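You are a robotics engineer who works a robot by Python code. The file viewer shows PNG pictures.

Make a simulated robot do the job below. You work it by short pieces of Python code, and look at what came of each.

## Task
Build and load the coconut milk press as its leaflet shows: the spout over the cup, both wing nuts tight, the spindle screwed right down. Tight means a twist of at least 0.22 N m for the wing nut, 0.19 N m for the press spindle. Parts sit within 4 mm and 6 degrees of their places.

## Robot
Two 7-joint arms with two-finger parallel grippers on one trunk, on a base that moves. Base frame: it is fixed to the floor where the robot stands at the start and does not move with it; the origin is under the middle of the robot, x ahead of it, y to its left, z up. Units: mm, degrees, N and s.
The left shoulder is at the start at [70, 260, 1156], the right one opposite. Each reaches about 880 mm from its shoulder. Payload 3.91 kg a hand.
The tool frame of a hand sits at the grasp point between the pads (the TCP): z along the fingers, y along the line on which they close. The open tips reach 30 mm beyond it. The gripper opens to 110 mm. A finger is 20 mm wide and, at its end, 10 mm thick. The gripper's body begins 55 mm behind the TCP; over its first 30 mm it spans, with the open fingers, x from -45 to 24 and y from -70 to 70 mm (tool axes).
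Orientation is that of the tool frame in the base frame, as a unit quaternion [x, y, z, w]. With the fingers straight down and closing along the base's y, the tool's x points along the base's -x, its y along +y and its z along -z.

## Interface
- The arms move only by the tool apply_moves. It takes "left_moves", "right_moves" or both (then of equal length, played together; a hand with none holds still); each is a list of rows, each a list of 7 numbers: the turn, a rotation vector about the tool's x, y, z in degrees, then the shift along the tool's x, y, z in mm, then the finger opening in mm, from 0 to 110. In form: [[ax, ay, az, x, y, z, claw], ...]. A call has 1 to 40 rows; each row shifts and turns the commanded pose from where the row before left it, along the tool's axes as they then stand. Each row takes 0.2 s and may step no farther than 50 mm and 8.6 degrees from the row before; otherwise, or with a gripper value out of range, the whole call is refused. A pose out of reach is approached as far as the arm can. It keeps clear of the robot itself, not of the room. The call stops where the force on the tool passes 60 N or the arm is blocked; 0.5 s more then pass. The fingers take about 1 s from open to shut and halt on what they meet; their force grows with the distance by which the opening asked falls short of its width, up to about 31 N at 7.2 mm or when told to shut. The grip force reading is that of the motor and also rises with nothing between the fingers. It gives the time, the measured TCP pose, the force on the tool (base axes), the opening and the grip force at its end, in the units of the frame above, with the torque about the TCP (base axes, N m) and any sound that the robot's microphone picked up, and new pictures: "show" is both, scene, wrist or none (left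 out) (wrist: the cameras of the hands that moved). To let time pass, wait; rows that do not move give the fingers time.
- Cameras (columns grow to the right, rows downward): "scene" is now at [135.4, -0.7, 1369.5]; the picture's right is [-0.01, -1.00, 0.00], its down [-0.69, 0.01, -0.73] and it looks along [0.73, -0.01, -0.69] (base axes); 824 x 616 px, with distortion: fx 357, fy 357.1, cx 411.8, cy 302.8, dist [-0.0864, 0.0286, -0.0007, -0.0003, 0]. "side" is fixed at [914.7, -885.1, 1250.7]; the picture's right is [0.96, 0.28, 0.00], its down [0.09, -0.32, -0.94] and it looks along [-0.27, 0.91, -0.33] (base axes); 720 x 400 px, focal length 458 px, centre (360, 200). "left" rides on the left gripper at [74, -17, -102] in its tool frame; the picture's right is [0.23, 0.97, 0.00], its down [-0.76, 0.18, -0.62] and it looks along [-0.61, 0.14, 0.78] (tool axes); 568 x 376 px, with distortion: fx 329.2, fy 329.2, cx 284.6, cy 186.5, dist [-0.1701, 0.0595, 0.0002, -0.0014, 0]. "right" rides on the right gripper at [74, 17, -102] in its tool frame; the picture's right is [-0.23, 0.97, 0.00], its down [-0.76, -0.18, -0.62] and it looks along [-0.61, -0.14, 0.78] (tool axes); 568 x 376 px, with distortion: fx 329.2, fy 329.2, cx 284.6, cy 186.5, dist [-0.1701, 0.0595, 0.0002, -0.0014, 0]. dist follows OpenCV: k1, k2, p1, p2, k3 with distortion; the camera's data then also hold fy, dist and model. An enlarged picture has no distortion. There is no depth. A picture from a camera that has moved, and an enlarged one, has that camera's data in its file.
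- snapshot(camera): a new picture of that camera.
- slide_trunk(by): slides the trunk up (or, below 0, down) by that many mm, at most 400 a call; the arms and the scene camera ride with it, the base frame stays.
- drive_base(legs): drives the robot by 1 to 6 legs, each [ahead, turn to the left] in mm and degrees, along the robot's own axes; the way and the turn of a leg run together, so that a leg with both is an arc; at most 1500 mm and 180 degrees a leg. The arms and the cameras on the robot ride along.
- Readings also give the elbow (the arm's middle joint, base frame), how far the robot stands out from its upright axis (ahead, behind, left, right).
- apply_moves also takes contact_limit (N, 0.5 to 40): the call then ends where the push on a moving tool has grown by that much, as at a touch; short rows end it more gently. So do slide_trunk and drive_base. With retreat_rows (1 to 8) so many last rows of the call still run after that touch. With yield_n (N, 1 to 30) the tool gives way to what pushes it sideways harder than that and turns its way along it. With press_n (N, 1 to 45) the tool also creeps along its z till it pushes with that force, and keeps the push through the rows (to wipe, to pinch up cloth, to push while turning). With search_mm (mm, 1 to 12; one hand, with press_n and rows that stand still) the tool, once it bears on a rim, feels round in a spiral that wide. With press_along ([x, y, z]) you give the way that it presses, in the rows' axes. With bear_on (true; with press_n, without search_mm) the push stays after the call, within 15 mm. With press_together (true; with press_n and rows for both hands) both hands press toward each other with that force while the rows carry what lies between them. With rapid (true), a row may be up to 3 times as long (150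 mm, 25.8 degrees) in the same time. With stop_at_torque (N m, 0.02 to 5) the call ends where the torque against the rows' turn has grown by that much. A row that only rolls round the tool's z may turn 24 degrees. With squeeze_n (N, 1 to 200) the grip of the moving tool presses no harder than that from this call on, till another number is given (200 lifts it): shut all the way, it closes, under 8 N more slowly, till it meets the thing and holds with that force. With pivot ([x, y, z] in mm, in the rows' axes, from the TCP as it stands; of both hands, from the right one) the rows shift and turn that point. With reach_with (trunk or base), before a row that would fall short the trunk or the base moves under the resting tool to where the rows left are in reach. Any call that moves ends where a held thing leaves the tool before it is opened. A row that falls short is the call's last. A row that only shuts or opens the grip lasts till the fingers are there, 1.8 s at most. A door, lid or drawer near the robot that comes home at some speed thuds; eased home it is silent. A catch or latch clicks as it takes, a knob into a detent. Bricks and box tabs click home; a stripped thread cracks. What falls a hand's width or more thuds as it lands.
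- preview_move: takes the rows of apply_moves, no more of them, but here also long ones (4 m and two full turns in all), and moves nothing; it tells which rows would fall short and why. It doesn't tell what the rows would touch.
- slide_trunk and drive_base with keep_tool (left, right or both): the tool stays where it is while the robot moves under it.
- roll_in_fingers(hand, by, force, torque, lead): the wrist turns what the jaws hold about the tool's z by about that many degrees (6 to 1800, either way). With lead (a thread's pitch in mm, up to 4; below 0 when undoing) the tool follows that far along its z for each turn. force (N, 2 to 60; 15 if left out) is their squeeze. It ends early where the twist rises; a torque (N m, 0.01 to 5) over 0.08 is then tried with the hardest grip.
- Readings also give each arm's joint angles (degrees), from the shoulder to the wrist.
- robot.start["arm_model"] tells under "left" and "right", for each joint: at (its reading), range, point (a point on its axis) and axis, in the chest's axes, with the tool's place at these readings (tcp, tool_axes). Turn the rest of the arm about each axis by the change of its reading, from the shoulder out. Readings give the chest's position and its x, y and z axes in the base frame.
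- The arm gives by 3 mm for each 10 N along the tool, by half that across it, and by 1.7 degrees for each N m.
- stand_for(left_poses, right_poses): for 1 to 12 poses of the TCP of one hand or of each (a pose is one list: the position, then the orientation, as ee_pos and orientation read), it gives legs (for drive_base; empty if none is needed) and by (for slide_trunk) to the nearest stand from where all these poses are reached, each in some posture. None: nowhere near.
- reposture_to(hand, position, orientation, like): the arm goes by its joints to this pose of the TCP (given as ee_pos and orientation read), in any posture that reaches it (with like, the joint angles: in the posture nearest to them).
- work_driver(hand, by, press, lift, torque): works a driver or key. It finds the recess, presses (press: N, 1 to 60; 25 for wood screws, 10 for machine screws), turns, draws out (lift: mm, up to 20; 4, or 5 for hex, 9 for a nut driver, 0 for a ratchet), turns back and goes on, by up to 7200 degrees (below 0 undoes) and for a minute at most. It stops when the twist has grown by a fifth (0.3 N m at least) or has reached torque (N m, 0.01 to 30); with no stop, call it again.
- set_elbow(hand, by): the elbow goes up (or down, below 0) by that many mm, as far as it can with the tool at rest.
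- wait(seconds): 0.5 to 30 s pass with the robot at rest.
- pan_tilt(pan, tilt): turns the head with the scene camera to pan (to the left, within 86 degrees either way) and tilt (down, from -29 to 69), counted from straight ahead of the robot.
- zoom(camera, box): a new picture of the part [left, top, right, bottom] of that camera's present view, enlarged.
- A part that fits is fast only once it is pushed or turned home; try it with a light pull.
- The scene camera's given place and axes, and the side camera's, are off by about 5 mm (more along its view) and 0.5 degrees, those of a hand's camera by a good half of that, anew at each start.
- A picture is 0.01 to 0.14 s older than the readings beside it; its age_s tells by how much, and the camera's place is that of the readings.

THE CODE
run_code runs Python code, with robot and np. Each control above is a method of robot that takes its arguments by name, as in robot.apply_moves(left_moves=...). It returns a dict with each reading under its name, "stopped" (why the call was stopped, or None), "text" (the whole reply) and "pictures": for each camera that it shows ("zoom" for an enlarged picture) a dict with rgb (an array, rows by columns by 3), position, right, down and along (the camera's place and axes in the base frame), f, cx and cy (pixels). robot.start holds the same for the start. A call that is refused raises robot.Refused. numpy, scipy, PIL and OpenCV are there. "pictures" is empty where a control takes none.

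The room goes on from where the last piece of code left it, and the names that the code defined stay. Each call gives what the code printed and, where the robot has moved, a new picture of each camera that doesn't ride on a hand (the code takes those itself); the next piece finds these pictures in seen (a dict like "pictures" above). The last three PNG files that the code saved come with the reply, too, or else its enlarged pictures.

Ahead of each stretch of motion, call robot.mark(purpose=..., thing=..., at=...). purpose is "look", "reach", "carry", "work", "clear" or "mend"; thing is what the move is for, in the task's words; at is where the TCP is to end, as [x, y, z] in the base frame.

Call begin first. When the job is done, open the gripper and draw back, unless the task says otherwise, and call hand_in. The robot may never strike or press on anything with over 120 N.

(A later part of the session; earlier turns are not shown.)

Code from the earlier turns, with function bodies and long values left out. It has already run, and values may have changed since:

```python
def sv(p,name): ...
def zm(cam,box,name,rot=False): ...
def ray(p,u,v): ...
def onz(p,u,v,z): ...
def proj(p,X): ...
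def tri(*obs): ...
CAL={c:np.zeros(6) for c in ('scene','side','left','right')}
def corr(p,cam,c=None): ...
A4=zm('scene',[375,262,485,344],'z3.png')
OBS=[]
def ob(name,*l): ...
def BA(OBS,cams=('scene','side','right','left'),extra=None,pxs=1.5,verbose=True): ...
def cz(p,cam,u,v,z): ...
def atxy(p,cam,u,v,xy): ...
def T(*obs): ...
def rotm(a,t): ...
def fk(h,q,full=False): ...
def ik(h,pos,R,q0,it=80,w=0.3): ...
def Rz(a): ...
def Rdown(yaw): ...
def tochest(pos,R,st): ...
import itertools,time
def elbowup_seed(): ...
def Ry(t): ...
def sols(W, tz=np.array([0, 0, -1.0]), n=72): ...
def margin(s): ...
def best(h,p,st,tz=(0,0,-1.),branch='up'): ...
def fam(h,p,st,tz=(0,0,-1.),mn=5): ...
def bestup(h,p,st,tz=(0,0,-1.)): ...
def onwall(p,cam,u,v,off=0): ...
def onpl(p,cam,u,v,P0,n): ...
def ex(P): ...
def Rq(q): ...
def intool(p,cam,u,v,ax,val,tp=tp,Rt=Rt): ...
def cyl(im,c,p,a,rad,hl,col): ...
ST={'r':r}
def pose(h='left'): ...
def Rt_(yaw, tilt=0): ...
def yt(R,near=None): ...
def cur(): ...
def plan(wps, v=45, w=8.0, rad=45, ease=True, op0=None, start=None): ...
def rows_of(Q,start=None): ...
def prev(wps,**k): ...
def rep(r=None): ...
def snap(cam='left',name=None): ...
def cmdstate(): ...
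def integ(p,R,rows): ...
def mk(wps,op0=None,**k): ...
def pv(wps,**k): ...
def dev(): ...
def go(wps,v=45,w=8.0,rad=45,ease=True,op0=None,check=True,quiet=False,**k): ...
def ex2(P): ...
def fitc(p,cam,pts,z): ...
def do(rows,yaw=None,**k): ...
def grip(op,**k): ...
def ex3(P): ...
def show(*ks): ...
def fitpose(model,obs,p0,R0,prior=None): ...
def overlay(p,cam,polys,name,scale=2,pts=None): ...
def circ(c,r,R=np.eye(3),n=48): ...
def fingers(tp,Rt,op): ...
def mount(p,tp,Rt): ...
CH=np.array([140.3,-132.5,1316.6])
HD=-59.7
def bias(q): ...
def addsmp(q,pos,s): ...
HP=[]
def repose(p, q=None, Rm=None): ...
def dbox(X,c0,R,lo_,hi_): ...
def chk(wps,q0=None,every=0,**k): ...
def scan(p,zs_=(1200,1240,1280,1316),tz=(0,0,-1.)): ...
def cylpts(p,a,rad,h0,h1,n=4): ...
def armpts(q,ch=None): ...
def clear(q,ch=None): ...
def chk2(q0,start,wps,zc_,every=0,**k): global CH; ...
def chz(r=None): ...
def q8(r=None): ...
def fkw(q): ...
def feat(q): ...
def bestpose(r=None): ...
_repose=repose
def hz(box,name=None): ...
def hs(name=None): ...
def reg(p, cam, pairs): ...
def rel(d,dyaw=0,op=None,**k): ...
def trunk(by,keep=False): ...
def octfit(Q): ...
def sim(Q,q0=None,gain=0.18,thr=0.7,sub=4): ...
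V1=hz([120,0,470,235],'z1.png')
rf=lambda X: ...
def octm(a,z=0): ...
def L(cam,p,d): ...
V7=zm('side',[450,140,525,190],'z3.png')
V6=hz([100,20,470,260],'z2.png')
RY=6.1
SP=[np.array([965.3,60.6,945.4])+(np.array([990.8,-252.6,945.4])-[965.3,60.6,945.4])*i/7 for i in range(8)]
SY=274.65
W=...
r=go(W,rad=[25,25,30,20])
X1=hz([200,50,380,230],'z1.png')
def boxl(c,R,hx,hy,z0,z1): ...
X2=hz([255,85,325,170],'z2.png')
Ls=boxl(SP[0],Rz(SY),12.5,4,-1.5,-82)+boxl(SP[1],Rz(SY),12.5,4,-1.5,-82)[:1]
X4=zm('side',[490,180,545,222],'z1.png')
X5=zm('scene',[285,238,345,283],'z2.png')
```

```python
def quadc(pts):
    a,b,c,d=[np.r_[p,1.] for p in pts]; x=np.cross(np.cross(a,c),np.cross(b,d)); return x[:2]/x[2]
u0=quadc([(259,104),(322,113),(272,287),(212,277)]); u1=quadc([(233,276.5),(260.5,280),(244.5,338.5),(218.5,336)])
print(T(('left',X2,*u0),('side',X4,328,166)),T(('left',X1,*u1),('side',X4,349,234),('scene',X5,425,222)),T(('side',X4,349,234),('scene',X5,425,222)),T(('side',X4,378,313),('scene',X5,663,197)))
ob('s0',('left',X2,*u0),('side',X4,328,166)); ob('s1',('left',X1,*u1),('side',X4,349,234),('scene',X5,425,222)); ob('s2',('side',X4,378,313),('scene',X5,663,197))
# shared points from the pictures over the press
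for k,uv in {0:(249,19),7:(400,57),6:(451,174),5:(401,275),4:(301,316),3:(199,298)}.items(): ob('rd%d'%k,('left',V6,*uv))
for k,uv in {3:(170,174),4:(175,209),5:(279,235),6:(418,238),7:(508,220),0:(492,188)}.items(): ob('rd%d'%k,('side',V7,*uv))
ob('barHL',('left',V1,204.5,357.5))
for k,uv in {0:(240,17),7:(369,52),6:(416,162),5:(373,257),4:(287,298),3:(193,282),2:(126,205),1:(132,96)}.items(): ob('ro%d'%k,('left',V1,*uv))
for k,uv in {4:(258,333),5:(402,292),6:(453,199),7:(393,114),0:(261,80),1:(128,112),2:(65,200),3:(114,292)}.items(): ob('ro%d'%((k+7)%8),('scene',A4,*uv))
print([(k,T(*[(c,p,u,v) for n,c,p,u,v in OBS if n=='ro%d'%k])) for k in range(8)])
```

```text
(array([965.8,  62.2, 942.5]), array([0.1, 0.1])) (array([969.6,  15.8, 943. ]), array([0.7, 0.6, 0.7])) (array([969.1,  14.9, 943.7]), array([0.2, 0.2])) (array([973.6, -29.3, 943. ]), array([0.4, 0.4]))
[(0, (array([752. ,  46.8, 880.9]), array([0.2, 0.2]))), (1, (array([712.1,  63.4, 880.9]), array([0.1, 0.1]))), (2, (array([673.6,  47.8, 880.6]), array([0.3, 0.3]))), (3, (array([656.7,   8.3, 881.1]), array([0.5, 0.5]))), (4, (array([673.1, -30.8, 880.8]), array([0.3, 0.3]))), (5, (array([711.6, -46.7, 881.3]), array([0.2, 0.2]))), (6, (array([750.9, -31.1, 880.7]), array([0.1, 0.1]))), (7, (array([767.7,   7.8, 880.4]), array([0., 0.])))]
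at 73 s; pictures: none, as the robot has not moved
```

```python
for p in HP: _repose(p)
cnt={}
for o in OBS: cnt[o[0]]=cnt.get(o[0],0)+1
OBS[:]=[o for o in OBS if cnt[o[0]]>1]
t0=time.time(); C,P=BA(OBS,extra=ex3,verbose=False); CAL.update(C); print(time.time()-t0)
for k in C: print(k,np.round(C[k],2).tolist())
show('s0','s1','s2','rodN','rodF'); print(np.mean([P['rd0'],P['rd4']],0),np.mean([P['rd3'],P['rd7']],0))
SP=[np.array([965.8,61.2,943])+np.array([3.65,-44.87,0])*i for i in range(8)]
def offs(): return bestpose()[0]-ST['cmd'][0]
def aim(p,yaw,tilt=0,op=None,g=1.0):
    return [*(np.array(p,float)-g*offs()),yaw,tilt,ST['op'] if op is None else op]
r=go([aim(SP[0]+[0,0,17],SY)],v=20); grip(0,squeeze_n=200); bp=bestpose(); print(bp[0], bp[1].T@(SP[0]-bp[0]))
Y1=hz([240,90,340,200],'z1.png')
```

```text
27.846142053604126
scene [-7.09, -1.72, 1.23, 0.56, -0.14, -0.17]
side [0.91, -0.54, -1.93, -0.11, -0.14, 0.28]
right [-1.63, 1.49, -0.19, -0.13, -0.17, -0.03]
left [0.16, -2.57, -3.93, -0.02, 0.06, -0.02]
s0 [965.7  62.2 942.4] [[1.8, 0.6], [-1.7, 0.1]]
s1 [969.5  16.  943. ] [[-1.1, 1.6], [1.2, 0.6], [-1.4, 0.8]]
s2 [973.8 -28.6 942.7] [[0.7, -0.9], [0.3, 1.2]]
rodN [ 906.8  214.4 1100.5] [[0.1, -0.1], [0.2, -0.8], [-0.3, -0.2]]
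rodF [ 888.5  383.6 1100.6] [[0.0, 0.8], [0.6, -0.1]]
[897.2 298.5 946.8] [897.3 298.6 947.3]
stop: None | tcp [965.4  61.4 960.2] yaw 274.94 tilt -0.39 roll -0.26 open 22.3 grip 0.0 F [-0.5, 0.7, 0.2] M [0.02, -0.02, 0.01]
   q [22.3, 88.1, -45.6, 52.9, -70.1, 12.7, 30.8] elbow [741.7, 101.9, 1296.9] chest z 1321.9 t 74.0
   >> left joints allow a turn about the tool's z of: [200.0, -140.0]
   meas-cmd [-0.9  1.2  0.2] [-0.41, 0.23, 0.29] right [156.6, -518.7, 1364.5]
stop: None | tcp [965.4  61.4 960.1] yaw 274.94 tilt -0.39 roll -0.26 open 7.9 grip 31.0 F [-0.7, 0.2, 0.0] M [-0.01, 0.01, 0.03]
   q [22.3, 88.1, -45.6, 52.9, -70.1, 12.7, 30.8] elbow [741.7, 101.9, 1296.9] chest z 1321.9 t 74.8
   >> left joints allow a turn about the tool's z of: [200.0, -140.0]
[965.6  61.7 959.8] [-0.4  0.2 16.8]
at 75 s; pictures: scene, side, z1.png
```

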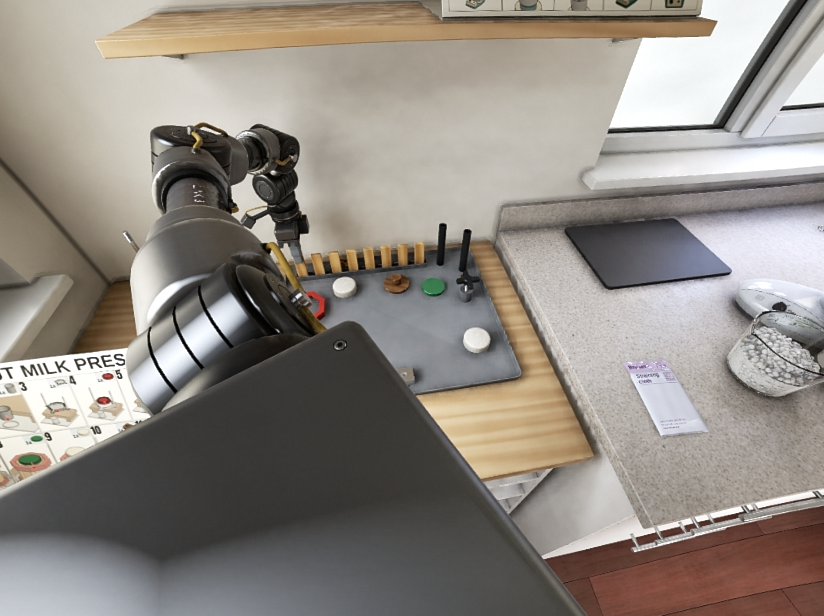

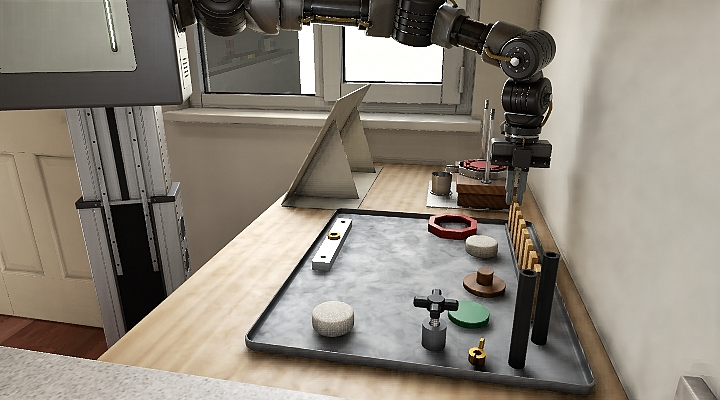

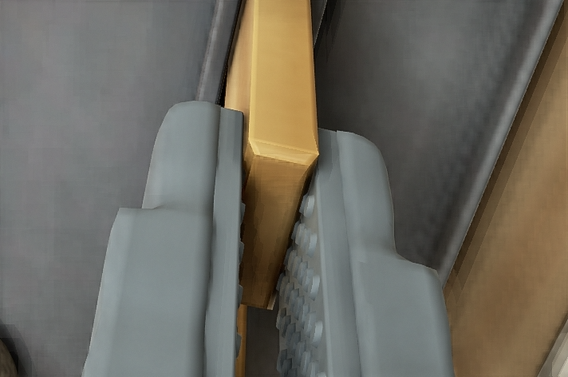

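```python
RED=np.array([897.3,298.5,947.1])
def slot(k,z=0): a=np.radians(RY+45*k); return RED+[40.35*np.cos(a),40.35*np.sin(a),z]
def inhand(i):
    bp=bestpose(); top=bp[1].T@(SP[i]-bp[0]); ax=bp[1].T@[0,0,-1.]; top[1]=0; ax[1]=0; ax/=np.linalg.norm(ax); return top,ax
def tcp_for(k,yaw,tilt,z): return slot(k,z)-Rt_(yaw,tilt)@(IH[0]+80*IH[1])
IH=inhand(0); print(IH)
robot.mark(purpose='carry',thing='stave 1',at=list(tcp_for(0,276.1,0,-14.5)))
W=[[965.8,61,1005,SY,0,0],[962,150,1058,275,0,0],[955,262,1060,276,0,0],[*tcp_for(0,276.1,0,12),276.1,0,0],[*tcp_for(0,276.1,0,5),276.1,0,0]]
print(pv(W,rad=[15,30,25,5])); chk(W,rad=[15,30,25,5])
r=go(W,rad=[15,30,25,5]); print(bestpose()[0],clear(r['left_joint angles']))
def footerr(k):
    bp=bestpose(); f=bp[0]+bp[1]@(IH[0]+80*IH[1]); return f-slot(k)
print('foot-slot',footerr(0))
def stavelines():
    bp=bestpose(); top=bp[0]+bp[1]@IH[0]; ax=bp[1]@IH[1]; y=bp[1][:,1]; R=np.stack([np.cross(y,-ax),y,-ax],1)
    return boxl(top,R,12.3,4.5,-1.5,-78.5)
def redlines():
    Ls=[np.array([RED+Rz(RY)@octm(50.9)[k%8] for k in range(9)])]
    return Ls+[boxl(slot(k),Rz(RY+45*k),5.1,13.2,0,0)[0] for k in range(8)]
Y2=hz([150,20,400,185]); overlay(Y2,'left',redlines()+stavelines(),'z1.png',2)
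Y3=zm('side',[465,135,535,185]  ,'z2.png'); overlay(Y3,'side',redlines()+stavelines(),'z2.png',1.4)
```

```text
(array([-0.4,  0. , 16.8]), array([0., 0., 1.]))
9 rows: every row is in reach
{'shelf': (22, 4), 'bracket': (28, 5), 'leaflet': (150, 0), 'wall': (29, 5)} end q [ 35.  98. -97.  28. -55.  56.  15.] maxerr 0.1
stop: None | tcp [ 936.8  305.4 1048.5] yaw 276.32 tilt 0.10 roll -0.40 open 7.9 grip 31.0 F [1.3, 0.4, -0.4] M [-0.01, -0.01, -0.01]
   q [15.5, 89.1, -87.2, 10.9, -59.4, 68.3, 8.6] elbow [730.8, 118.4, 1286.1] chest z 1318.3 t 77.2
   >> left joints allow a turn about the tool's z of: [180.0, -160.0]
   meas-cmd [-0.6  2.7 -0.4] [0.06, 0.41, 0.22] right [158.1, -519.9, 1363.2]
[ 937.2  304.8 1047.7] {'shelf': np.float64(93.16516442037052), 'bracket': np.float64(77.18988948002698), 'leaflet': np.float64(130.81579395740906), 'wall': np.float64(40.59347261325102)}
foot-slot [-1.   2.2  3.7]
at 77 s; pictures: scene, side, z1.png, z2.png
```

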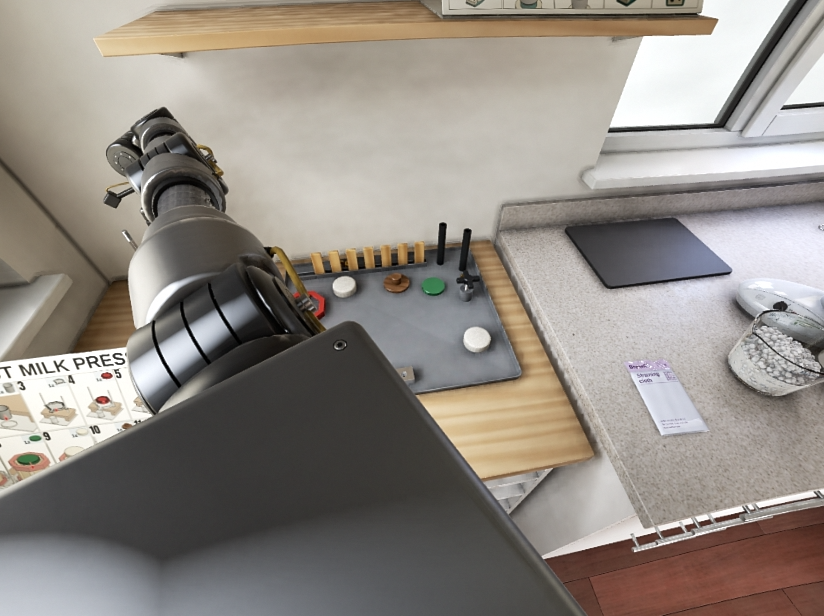

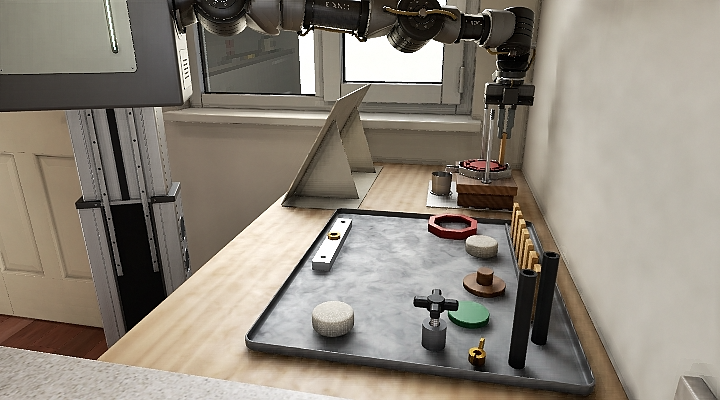

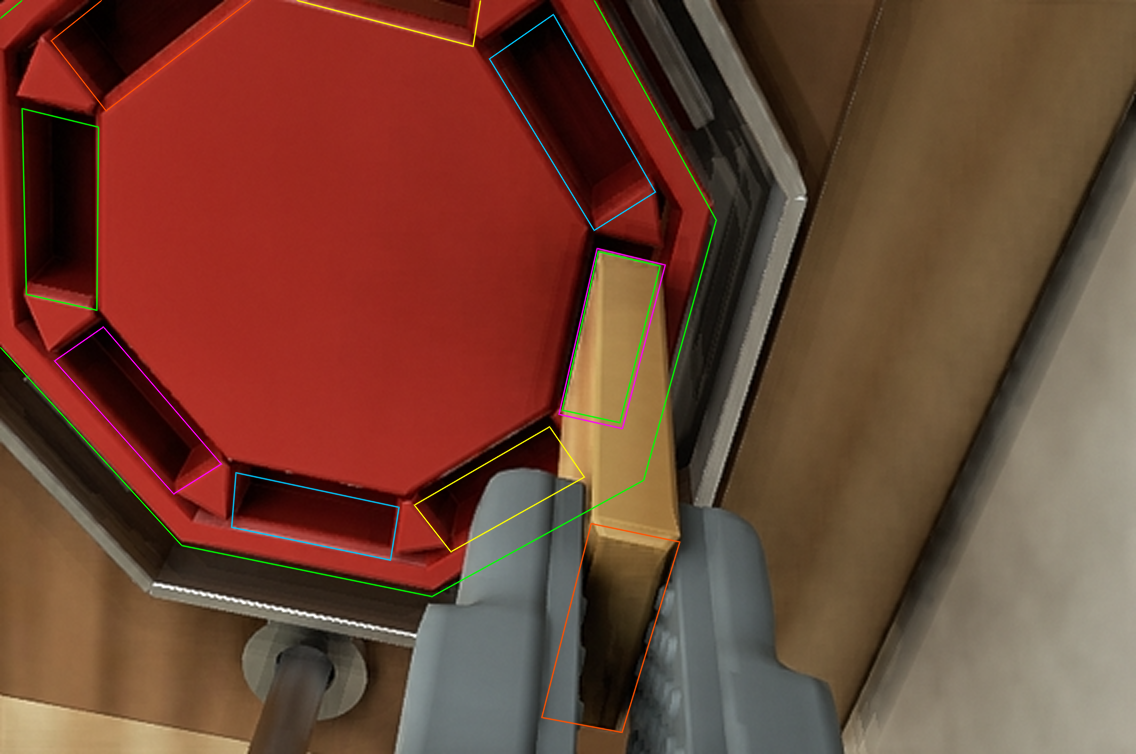

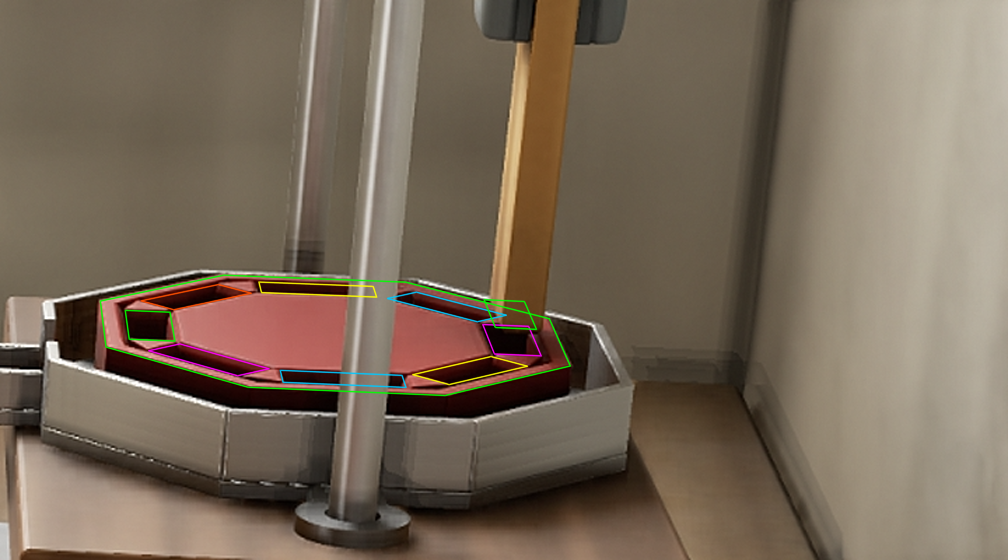

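```python
def insert(k,corr_=None,g=0.8,lim=5):
    e=footerr(k); c=-g*e[:2] if corr_ is None else np.array(corr_)
    r=go([rel([*c,-min(2,max(e[2]-2,0.5))]),rel([*c,-e[2]-19])],v=4,rad=1,ease=False,contact_limit=lim,quiet=True)
    e=footerr(k); print('stop' if r['stopped'] else 'no stop','foot-slot',e,'F',r['left_contact_force'],'q',r['left_joint angles']); return e
insert(0,[0.2,-1.2])
Y3=zm('side',[465,125,545,185]  ,'z2.png')
```

```text
stop foot-slot [ -1.8   0.5 -14.2] F [-0.1, 0.4, -0.1] q [6.8, 87.0, -77.8, 9.7, -58.3, 67.2, 9.3]
at 79 s; pictures: scene, side, z2.png
```

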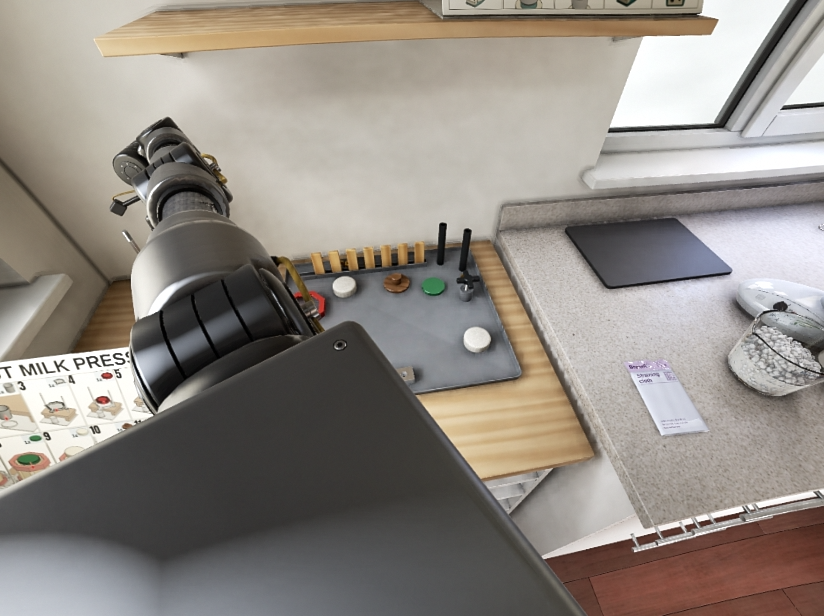

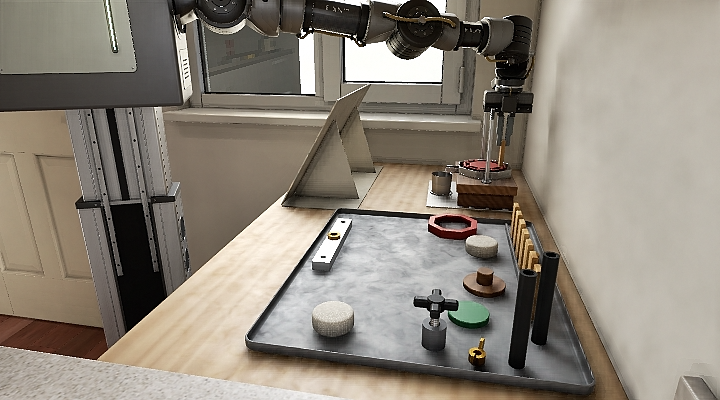

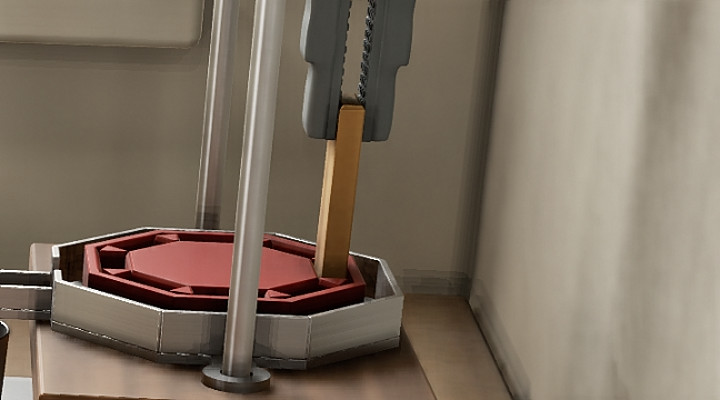

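```python
def boxpts(x0,x1,y0,y1,z0,z1,s=5):
    g=lambda a,b:np.linspace(a,b,max(2,int(abs(b-a)/s)+1)); X,Y,Z=np.meshgrid(g(x0,x1),g(y0,y1),g(z0,z1),indexing='ij')
    m=np.zeros(X.shape,bool); m[[0,-1]]=True; m[:,[0,-1]]=True; m[:,:,[0,-1]]=True; return np.c_[X[m],Y[m],Z[m]]
BODY=np.concatenate([boxpts(-24,24,-57,57,-102,-55),boxpts(-46,-24,-20,20,-110,-68),boxpts(62,102,-40,4,-132,-93),boxpts(40,70,-22,0,-128,-110),cylpts(np.zeros(3),np.array([0,0,1.]),43,-135,-102,5)])
def handpts(op):
    F=np.concatenate([boxpts(-10,10,0,10.3,10,30,3.4),boxpts(-11,11,0,14,-36,10),boxpts(-14,14,0,15,-55,-36)])+[0,op/2,0]
    return np.concatenate([BODY,F,F*[1,-1,1]])
STAND={0}
OBST={}
def obstacles():
    o=dict(OBST)
    for k in STAND: o['st%d'%k]=('box',slot(k),Rz(RY+45*k),np.array([-4.5,-12.5,-14]),np.array([4.5,12.5,66]))
    o['rodN']=('cyl',P['rodN'],5,1100.6); o['rodF']=('cyl',P['rodF'],5,1100.6); o['tray']=('cyl',RED,68,947.5)
    o['block']=('box',RED,Rz(RY),np.array([-72,-112,-90]),np.array([72,112,-22]))
    return o
def dist(X,ob_):
    if ob_[0]=='box': return dbox(X,*ob_[1:]).min()
    c,rad,top=ob_[1:]; return np.hypot(np.maximum(np.hypot(X[:,0]-c[0],X[:,1]-c[1])-rad,0),np.maximum(X[:,2]-top,0)).min()
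def hchk(wps,held=None,opm=None,skip=0,**k):
    Q=mk(wps,**k); Q=np.r_[[cmdstate()],Q]; t=np.linspace(0,len(Q)-1,6*len(Q)); Q=np.stack([np.interp(t,np.arange(len(Q)),Q[:,j]) for j in range(6)],1)
    o=obstacles(); best_={}
    for q in Q[skip:]:
        R=Rt_(q[3],q[4]); X=handpts(q[5] if opm is None else opm)@R.T+q[:3]
        d={n:dist(X,v) for n,v in o.items()}; d['wall']=(1057-X[:,0]-0.086*X[:,1]).min()
        if held is not None:
            Xh=held@R.T+q[:3]; d.update({'held-'+n:dist(Xh,v) for n,v in o.items()})
        for n,v in d.items(): best_[n]=min(best_.get(n,999),v)
    print('   hand:',{n:round(float(v),1) for n,v in best_.items() if v<25})
def heldstave():
    ax=IH[1]; R=np.stack([np.cross([0,1,0],ax),[0,1,0],ax],1); return boxpts(-12.5,12.5,-4.5,4.5,0,80,4)@R.T+IH[0]
OBST['tube1']=('cyl',P['tube1'],10,993); OBST['tube2']=('cyl',P['tube2'],10,993)
robot.mark(purpose='clear',thing='stave 1',at=[937,303,1058])
grip(18)
robot.mark(purpose='reach',thing='stave 2',at=list(SP[1]+[0,0,17]))
c=cmdstate()
W=[[c[0],c[1],1059,276,0,18],[955,235,1059,275,0,20],[962,150,1052,SY,0,22],[*SP[1][:2]+[0,8],1000,SY,0,22],[*SP[1][:2],978,SY,0,22]]
print(pv(W+[[*SP[1][:2],960,SY,0,22]],rad=[8,25,30,15,5])); chk(W,rad=[8,25,30,15]); hchk(W,rad=[8,25,30,15])
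```

```text
stop: None | tcp [ 936.6  302.9 1029.5] yaw 276.32 tilt 0.10 roll -0.40 open 17.9 grip 0.1 F [-0.5, -0.7, 0.1] M [-0.01, -0.01, 0.02]
   q [6.9, 87.0, -77.7, 9.6, -58.3, 67.1, 9.3] elbow [729.0, 117.5, 1270.0] chest z 1318.6 t 79.6
   >> left joints allow a turn about the tool's z of: [180.0, -160.0]
10 rows: every row is in reach
{'shelf': (44, 2), 'bracket': (21, 3), 'leaflet': (138, 0), 'wall': (30, 3)} end q [ 50.  86. -64.  55. -77.   6.  33.] maxerr 0.1
   hand: {'st0': 4.4, 'rodN': 9.6, 'rodF': 22.4, 'wall': 24.7}
at 80 s; pictures: scene, side
```

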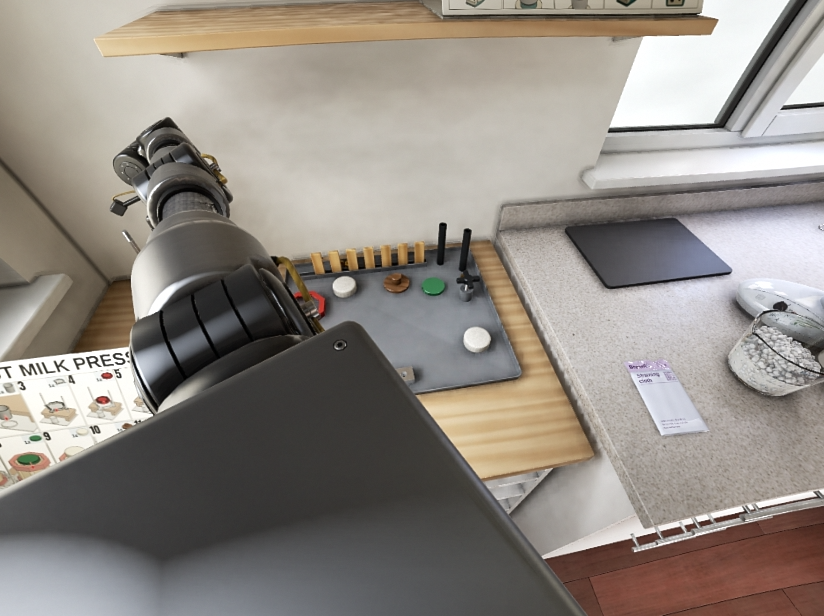

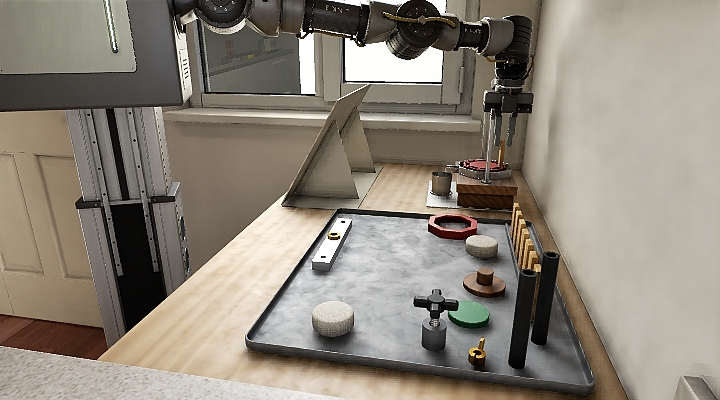

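```python
def pick(i,W,rad):
    global IH
    r=go(W,rad=rad,quiet=True); print(r['stopped'],'off',offs(),r['left_joint angles'],{k:int(v) for k,v in clear(r['left_joint angles']).items()})
    r=do([[0,0,0,0,0,0,0]]); IH=inhand(i); print('grip',r['left_opening'],r['left_contact_force'],'IH',np.round(IH[0],1),np.round(IH[1],3).tolist(),'y off',(bestpose()[1].T@(SP[i]-bestpose()[0]))[1].round(1))
def carry(k,W,rad,doit=True):
    print(pv(W,rad=rad)); chk(W,rad=rad); hchk(W,held=heldstave(),opm=8,rad=rad)
    if doit:
        r=go(W,rad=rad,quiet=True); print(r['stopped'],r['left_joint angles'],'foot-slot',footerr(k),'meas-best',pose()[0]-bestpose()[0])
def look(k,side=True):
    global Y2,Y3
    p=hs(); uv=proj(corr(p,'left'),slot(k))[0]; Y2=hz([int(uv[0]-75),max(0,int(uv[1]-55)),int(uv[0]+75),max(0,int(uv[1]-55))+100]); overlay(Y2,'left',redlines()+stavelines(),'z1.png',1.3)
    if side: Y3=zm('side',[460,140,520,180],'z2.png'); overlay(Y3,'side',stavelines()+[boxl(slot(k),Rz(RY+45*k),5.1,13.2,0,0)[0]],'z2.png',1)
W=[[c[0],c[1],1059,276,0,18],[955,235,1059,275,0,20],[962,150,1052,SY,0,22],[*SP[1][:2]+[0,6],1000,SY,0,22],[*SP[1][:2],960,SY,0,22]]
pick(1,W,[8,25,30,15])
t1=tcp_for(1,321.1,0,5)
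robot.mark(purpose='carry',thing='stave 2',at=list(tcp_for(1,321.1,0,-14)))
W=[[*SP[1][:2],1005,SY,0,0],[885,120,1058,280,0,0],[850,215,1060,290,0,0],[865,285,1058,305,0,0],[*t1[:2],t1[2]+7,321.1,0,0],[*t1,321.1,0,0]]
carry(1,W,[15,40,35,25,5],doit=False)
```

```text
None off [0.6 0.5 3.5] [33.1, 82.9, -42.9, 49.8, -79.2, 2.0, 28.6] {'shelf': 100, 'bracket': 128, 'leaflet': 136, 'wall': 31}
grip 7.9 [-0.3, 0.1, 0.2] IH [-0.8  0.  20.9] [0.002, 0.0, 1.0] y off -0.7
12 rows: every row is in reach
{'shelf': (20, 3), 'bracket': (41, 5), 'leaflet': (142, 0), 'wall': (34, 0)} end q [  42.  101. -109.   33.  -47.   57.   65.] maxerr 0.2
   hand: {'st0': 12.3, 'rodN': 13.5, 'held-st0': 4.2, 'held-tray': 4.6}
at 83 s; pictures: scene, side
```

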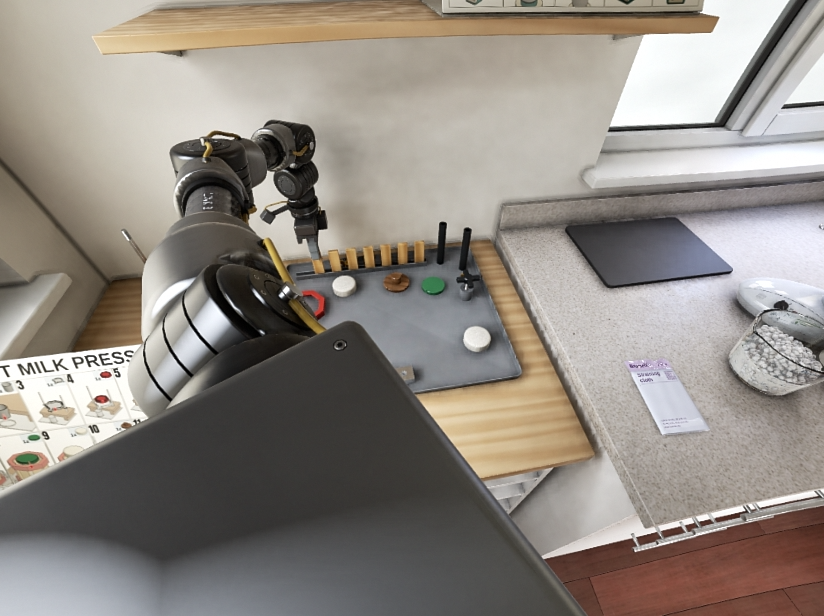

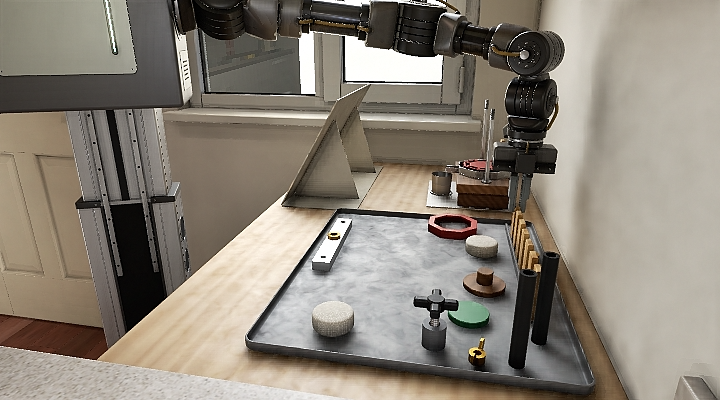

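```python
def sync(g=0.8): ST['cmd']=(ST['cmd'][0]+g*offs(),ST['cmd'][1])
sync()
W=[[*SP[1][:2],1005,SY,0,0],[880,110,1020,280,0,0],[828,205,1052,290,0,0],[850,285,1060,305,0,0],[*t1[:2],t1[2]+7,321.1,0,0],[*t1,321.1,0,0]]
carry(1,W,[15,40,35,25,5]); look(1)
```

```text
12 rows: every row is in reach
{'shelf': (33, 3), 'bracket': (56, 6), 'leaflet': (143, 0), 'wall': (33, 0)} end q [  40.  103. -108.   36.  -42.   57.   69.] maxerr 0.2
   hand: {'st0': 12.3, 'rodN': 7.5, 'held-st0': 4.2, 'held-tray': 4.6, 'held-block': 13.0}
None [40.3, 101.8, -110.3, 34.9, -41.4, 58.3, 69.9] foot-slot [-0.7 -0.5  2.3] meas-best [ 0.  -0.2 -1.9]
at 86 s; pictures: scene, side, z1.png, z2.png
```

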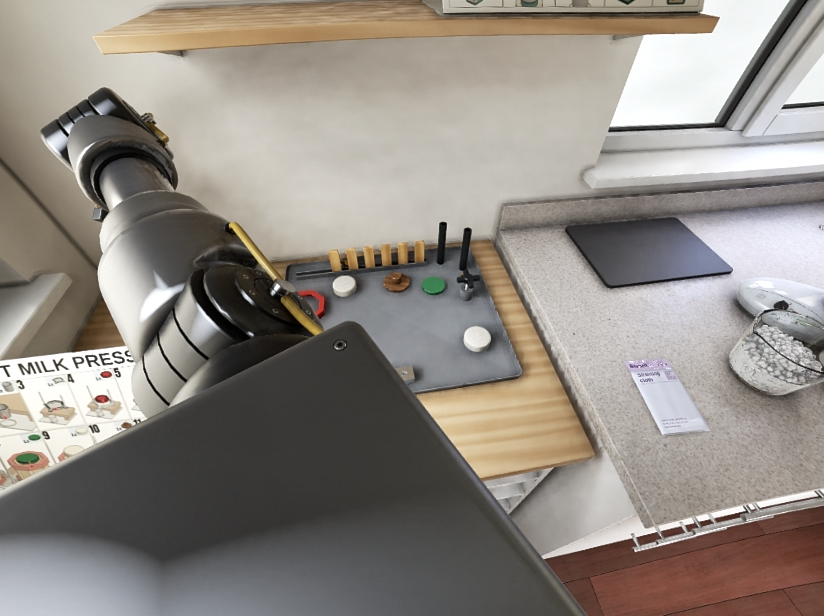

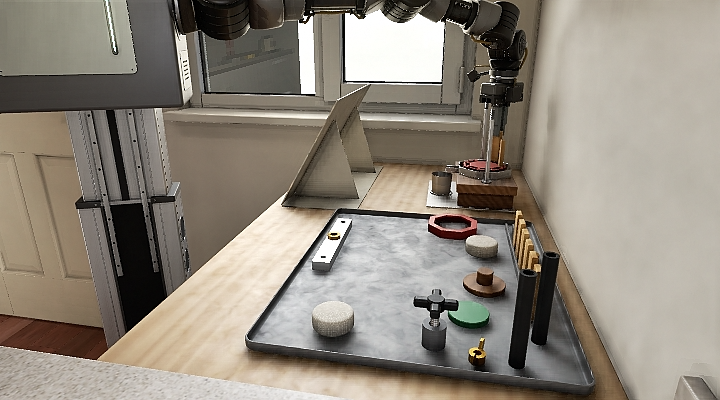

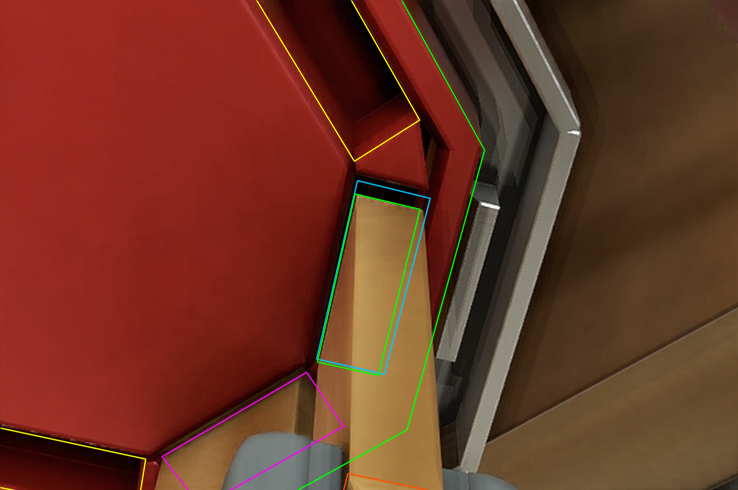

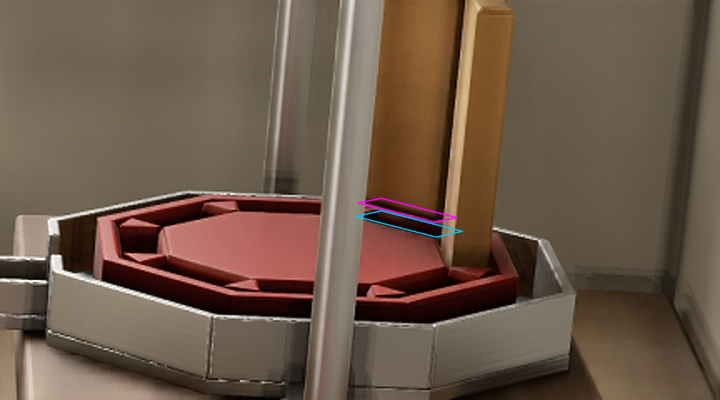

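```python
def finish(k,name):
    e=insert(k,g=0.7); assert e[2]<-12,'not seated'
    STAND.add(k); c=cmdstate(); robot.mark(purpose='clear',thing=name,at=[c[0],c[1],1060]); do([[0,0,0,0,0,0,17]]); sync(); return cmdstate()
def fetch(i,W,rad,name,doit=True):
    robot.mark(purpose='reach',thing=name,at=[float(x) for x in W[-1][:3]])
    t=pv(W,rad=rad); print(t); chk(W,rad=rad); hchk(W,rad=rad)
    if doit: pick(i,W,rad); sync()
c=finish(1,'stave 2')
W=[[c[0],c[1],1062,321,0,17],[945,240,1061,285,0,20],[960,150,1052,SY,0,22],[*SP[2][:2]+[0,8],1000,SY,0,22],[*SP[2][:2],959.5,SY,0,22]]
fetch(2,W,[8,25,30,15],'stave 3')
t1=tcp_for(7,231.1,0,5)
robot.mark(purpose='carry',thing='stave 3',at=list(tcp_for(7,231.1,0,-14)))
W=[[*SP[2][:2],1005,SY,0,0],[960,140,1058,265,0,0],[950,235,1061,240,0,0],[*t1[:2],t1[2]+9,231.1,0,0],[*t1,231.1,0,0]]
carry(7,W,[15,30,20,5],doit=False)
```

```text
stop foot-slot [ -0.6   0.7 -17.8] F [0.2, 0.7, 1.3] q [46.1, 100.6, -117.2, 34.5, -38.2, 57.8, 72.3]
14 rows: every row is in reach
{'shelf': (6, 7), 'bracket': (35, 5), 'leaflet': (166, 0), 'wall': (32, 8)} end q [-55. 108.   1.  67. -39.  29.  64.] maxerr 0.2
   hand: {'st0': 8.0, 'st1': 3.7, 'rodN': 10.7}
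None off [ 0.2 -0.   2.3] [-54.4, 107.6, 1.4, 66.3, -41.1, 29.0, 63.3] {'shelf': 14, 'bracket': 118, 'leaflet': 192, 'wall': 35}
grip 8.2 [0.4, -0.6, 0.9] IH [-0.2  0.  19. ] [-0.0, 0.0, 1.0] y off -0.3
11 rows: every row is in reach
{'shelf': (0, 5), 'bracket': (32, 7), 'leaflet': (188, 10), 'wall': (32, 4)} end q [ 17. 109. -93.  57. -21.  50.   3.] maxerr 0.1
   hand: {'st0': 10.3, 'rodN': 13.3, 'wall': 23.7, 'held-st0': 4.3, 'held-tray': 4.6}
at 93 s; pictures: scene, side
```

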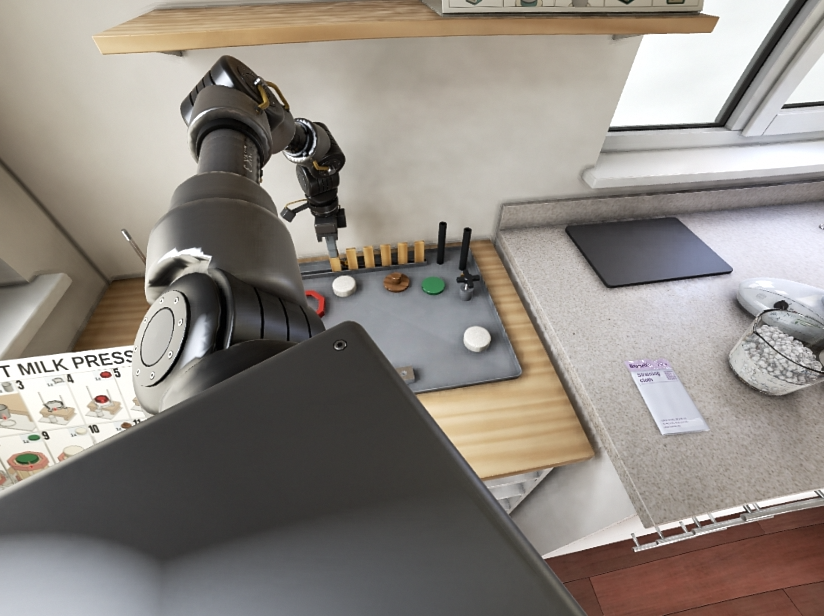

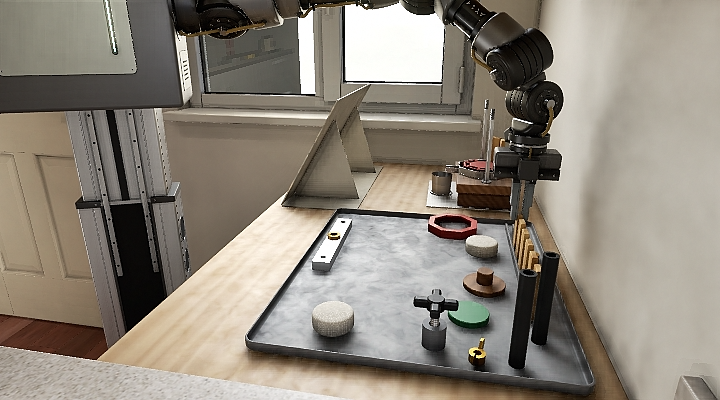

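```python
print(ST['r']['left_elbow'],ST['r']['text'].split('\n')[-3:])
Y3=zm('side',[470,125,530,180],'z2.png')
for W in ([[*SP[2][:2],988,SY,0,0],[964,125,995,265,0,0],[958,175,1056,255,0,0],[950,235,1061,240,0,0],[*t1[:2],t1[2]+9,231.1,0,0],[*t1,231.1,0,0]],
          [[*SP[2][:2],988,SY,0,0],[900,60,988,265,0,0],[825,170,1000,255,0,0],[822,260,1058,240,0,0],[870,292,1060,235,0,0],[*t1[:2],t1[2]+9,231.1,0,0],[*t1,231.1,0,0]]):
    rad=[12]+[25]*(len(W)-3)+[5]; print(pv(W,rad=rad)); chk(W,rad=rad,every=2); hchk(W,held=heldstave(),opm=8,rad=rad)
s,m,E=fam('left',bestpose()[0],(CH[0],CH[1],HD,CH[2]),mn=0); k=s[:,5]>-70; o=np.argsort(s[k][:,4])
for i in o[::3]: print(np.round(s[k][i]),np.round(E[k][i]),int(clear(list(s[k][i])+[0])['shelf']))
```

```text
[764.6, 25.8, 1359.7] ['chest position: [139.9, -132.4, 1316.2]', 'chest axes: [[0.5045, -0.8634, -0.0002], [0.8634, 0.5045, -0.0001], [0.0002, -0.0001, 1.0]]', 'head pan, tilt: [55.1, 48.1]']
10 rows: every row is in reach
{'shelf': (4, 6), 'bracket': (33, 6), 'leaflet': (184, 3), 'wall': (30, 3)} end q [ 14. 109. -94.  58. -16.  50.   7.] maxerr 0.2
0 [973. -25. 985. 274.   0.] [-46. 107.  -3.  68. -45.  28.  61.] {'shelf': 9, 'bracket': 110, 'leaflet': 194, 'wall': 36}
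2 [968.  62. 992. 269.   0.] [-20. 102. -29.  65. -48.  29.  44.] {'shelf': 18, 'bracket': 92, 'leaflet': 185, 'wall': 31}
4 [ 962.  143. 1017.  261.    0.] [ -3. 106. -57.  63. -38.  38.  35.] {'shelf': 22, 'bracket': 60, 'leaflet': 189, 'wall': 30}
6 [ 954.  206. 1059.  247.    0.] [  4. 110. -73.  61. -28.  47.  21.] {'shelf': 4, 'bracket': 33, 'leaflet': 195, 'wall': 33}
8 [ 933.  265. 1060.  233.    0.] [ 12. 110. -91.  59. -18.  50.   9.] {'shelf': 15, 'bracket': 40, 'leaflet': 192, 'wall': 48}
   hand: {'st0': 10.3, 'rodN': 3.8, 'wall': 21.6, 'held-st0': 4.3, 'held-tray': 4.6, 'held-block': 21.6}
13 rows: every row is in reach
{'shelf': (9, 0), 'bracket': (46, 11), 'leaflet': (188, 1), 'wall': (37, 0)} end q [  6. 110. -96.  59.  -0.  50.  18.] maxerr 0.2
0 [972. -27. 984. 274.   0.] [-46. 107.  -3.  68. -45.  28.  61.] {'shelf': 9, 'bracket': 110, 'leaflet': 194, 'wall': 37}
2 [919.  37. 988. 267.   0.] [ -5. 106. -45.  83. -41.  21.  54.] {'shelf': 25, 'bracket': 88, 'leaflet': 193, 'wall': 85}
4 [869. 105. 993. 261.   0.] [  5. 114. -71.  94. -24.  20.  50.] {'shelf': 25, 'bracket': 76, 'leaflet': 201, 'wall': 129}
6 [ 827.  175. 1005.  254.    0.] [  9. 119. -89.  97. -11.  21.  40.] {'shelf': 37, 'bracket': 84, 'leaflet': 206, 'wall': 165}
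8 [ 823.  247. 1049.  242.    0.] [  11.  122. -101.   91.   -2.   31.   25.] {'shelf': 38, 'bracket': 78, 'leaflet': 210, 'wall': 161}
10 [ 888.  286. 1060.  234.    0.] [  11.  115. -103.   69.    1.   45.   19.] {'shelf': 18, 'bracket': 59, 'leaflet': 200, 'wall': 94}
12 [ 929.  273. 1051.  231.    0.] [  6. 110. -96.  59.  -0.  50.  18.] {'shelf': 18, 'bracket': 50, 'leaflet': 192, 'wall': 55}
   hand: {'st0': 10.3, 'rodN': 14.7, 'held-st0': 4.3, 'held-tray': 4.6, 'held-block': 0.9}
[ 53.  80. -63.  52. -79.   2.] [ 759.   55. 1274.] 97
[ 110.   79. -145.   61.  -60.   20.] [ 764.   46. 1324.] 39
[-54. 108.  -0.  67. -39.  29.] [ 768.   22. 1361.] 14
[-54. 115. -18.  70. -18.  34.] [ 770.  -10. 1383.] 11
[-60. 122. -30.  71.   4.  35.] [ 773.  -48. 1389.] 13
[-65. 126. -37.  70.  19.  33.] [ 774.  -72. 1382.] 11
[109.  51. 136.  68.  34.  31.] [ 775.  -94. 1369.] 13
[ 98.  47. 125.  63.  55.  23.] [ 775. -121. 1335.] 32
[ 86.  44. 110.  54.  74.   8.] [ 771. -135. 1288.] 80
at 93 s; pictures: scene, side, z2.png
```

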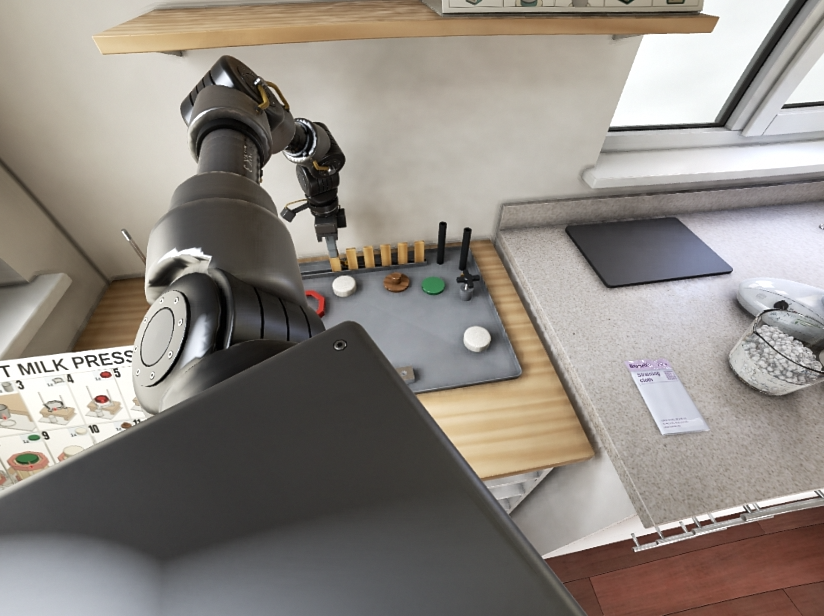

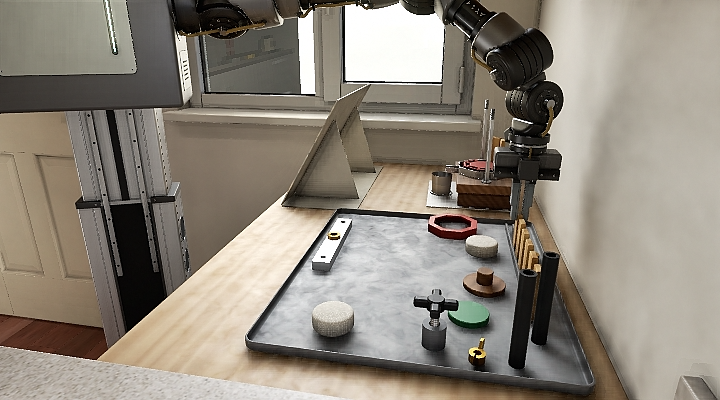

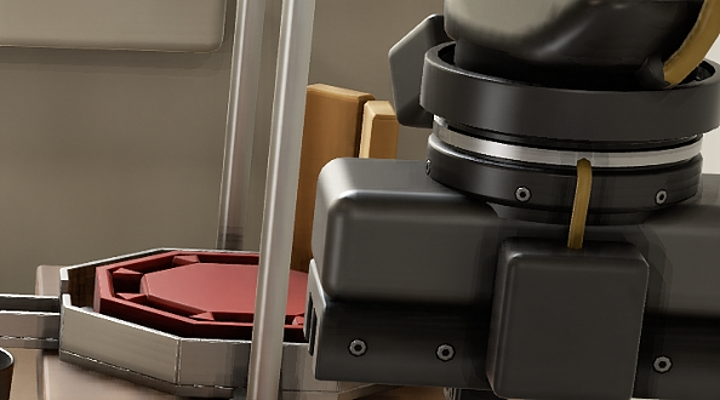

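```python
robot.mark(purpose='carry',thing='stave 3',at=list(tcp_for(7,231.1,0,-14)))
r=robot.set_elbow(hand='left',by=-60); ST['r']=r; rep(); print(offs(),clear(r['left_joint angles'])); sync()
for W in ([[*SP[2][:2],988,SY,0,0],[964,110,1000,265,0,0],[960,165,1058,255,0,0],[950,235,1061,240,0,0],[*t1[:2],t1[2]+9,231.1,0,0],[*t1,231.1,0,0]],
          [[*SP[2][:2],988,SY,0,0],[900,60,995,265,0,0],[820,160,1025,255,0,0],[818,255,1060,240,0,0],[870,292,1060,235,0,0],[*t1[:2],t1[2]+9,231.1,0,0],[*t1,231.1,0,0]]):
    rad=[12]+[25]*(len(W)-3)+[5]; print(pv(W,rad=rad)); chk(W,rad=rad); hchk(W,held=heldstave(),opm=8,rad=rad)
```

```text
stop: None | tcp [973.3 -29.1 961.7] yaw 274.70 tilt 0.01 roll -0.16 open 8.2 grip 30.5 F [-0.2, 0.8, 0.2] M [-0.01, 0.02, -0.04]
   q [-64.9, 101.9, 26.3, 61.7, -56.6, 22.1, 51.8] elbow [761.1, 41.8, 1331.3] chest z 1316.7 t 93.8
   >> left hand out of reach, approached as far as the arm can: row 1
[ 0.2  0.2 -0.4] {'shelf': np.float64(33.63146197256966), 'bracket': np.float64(131.26389775284784), 'leaflet': np.float64(176.83966884499583), 'wall': np.float64(33.17284580551794)}
10 rows: every row is in reach
{'shelf': (28, 0), 'bracket': (18, 6), 'leaflet': (136, 3), 'wall': (20, 4)} end q [ 41. 104. -90.  44. -60.  41. -28.] maxerr 9.0
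   hand: {'st0': 10.3, 'rodN': 9.2, 'wall': 21.2, 'held-st0': 4.3, 'held-tray': 4.6}
13 rows: every row is in reach
{'shelf': (28, 0), 'bracket': (92, 12), 'leaflet': (23, 8), 'wall': (35, 0)} end q [-66.  80.  87.  13. -84. -22. -68.] maxerr 57.4
   hand: {'st0': 10.3, 'rodN': 18.0, 'held-st0': 4.3, 'held-tray': 4.6, 'held-block': 8.4}
at 94 s; pictures: scene, side
```

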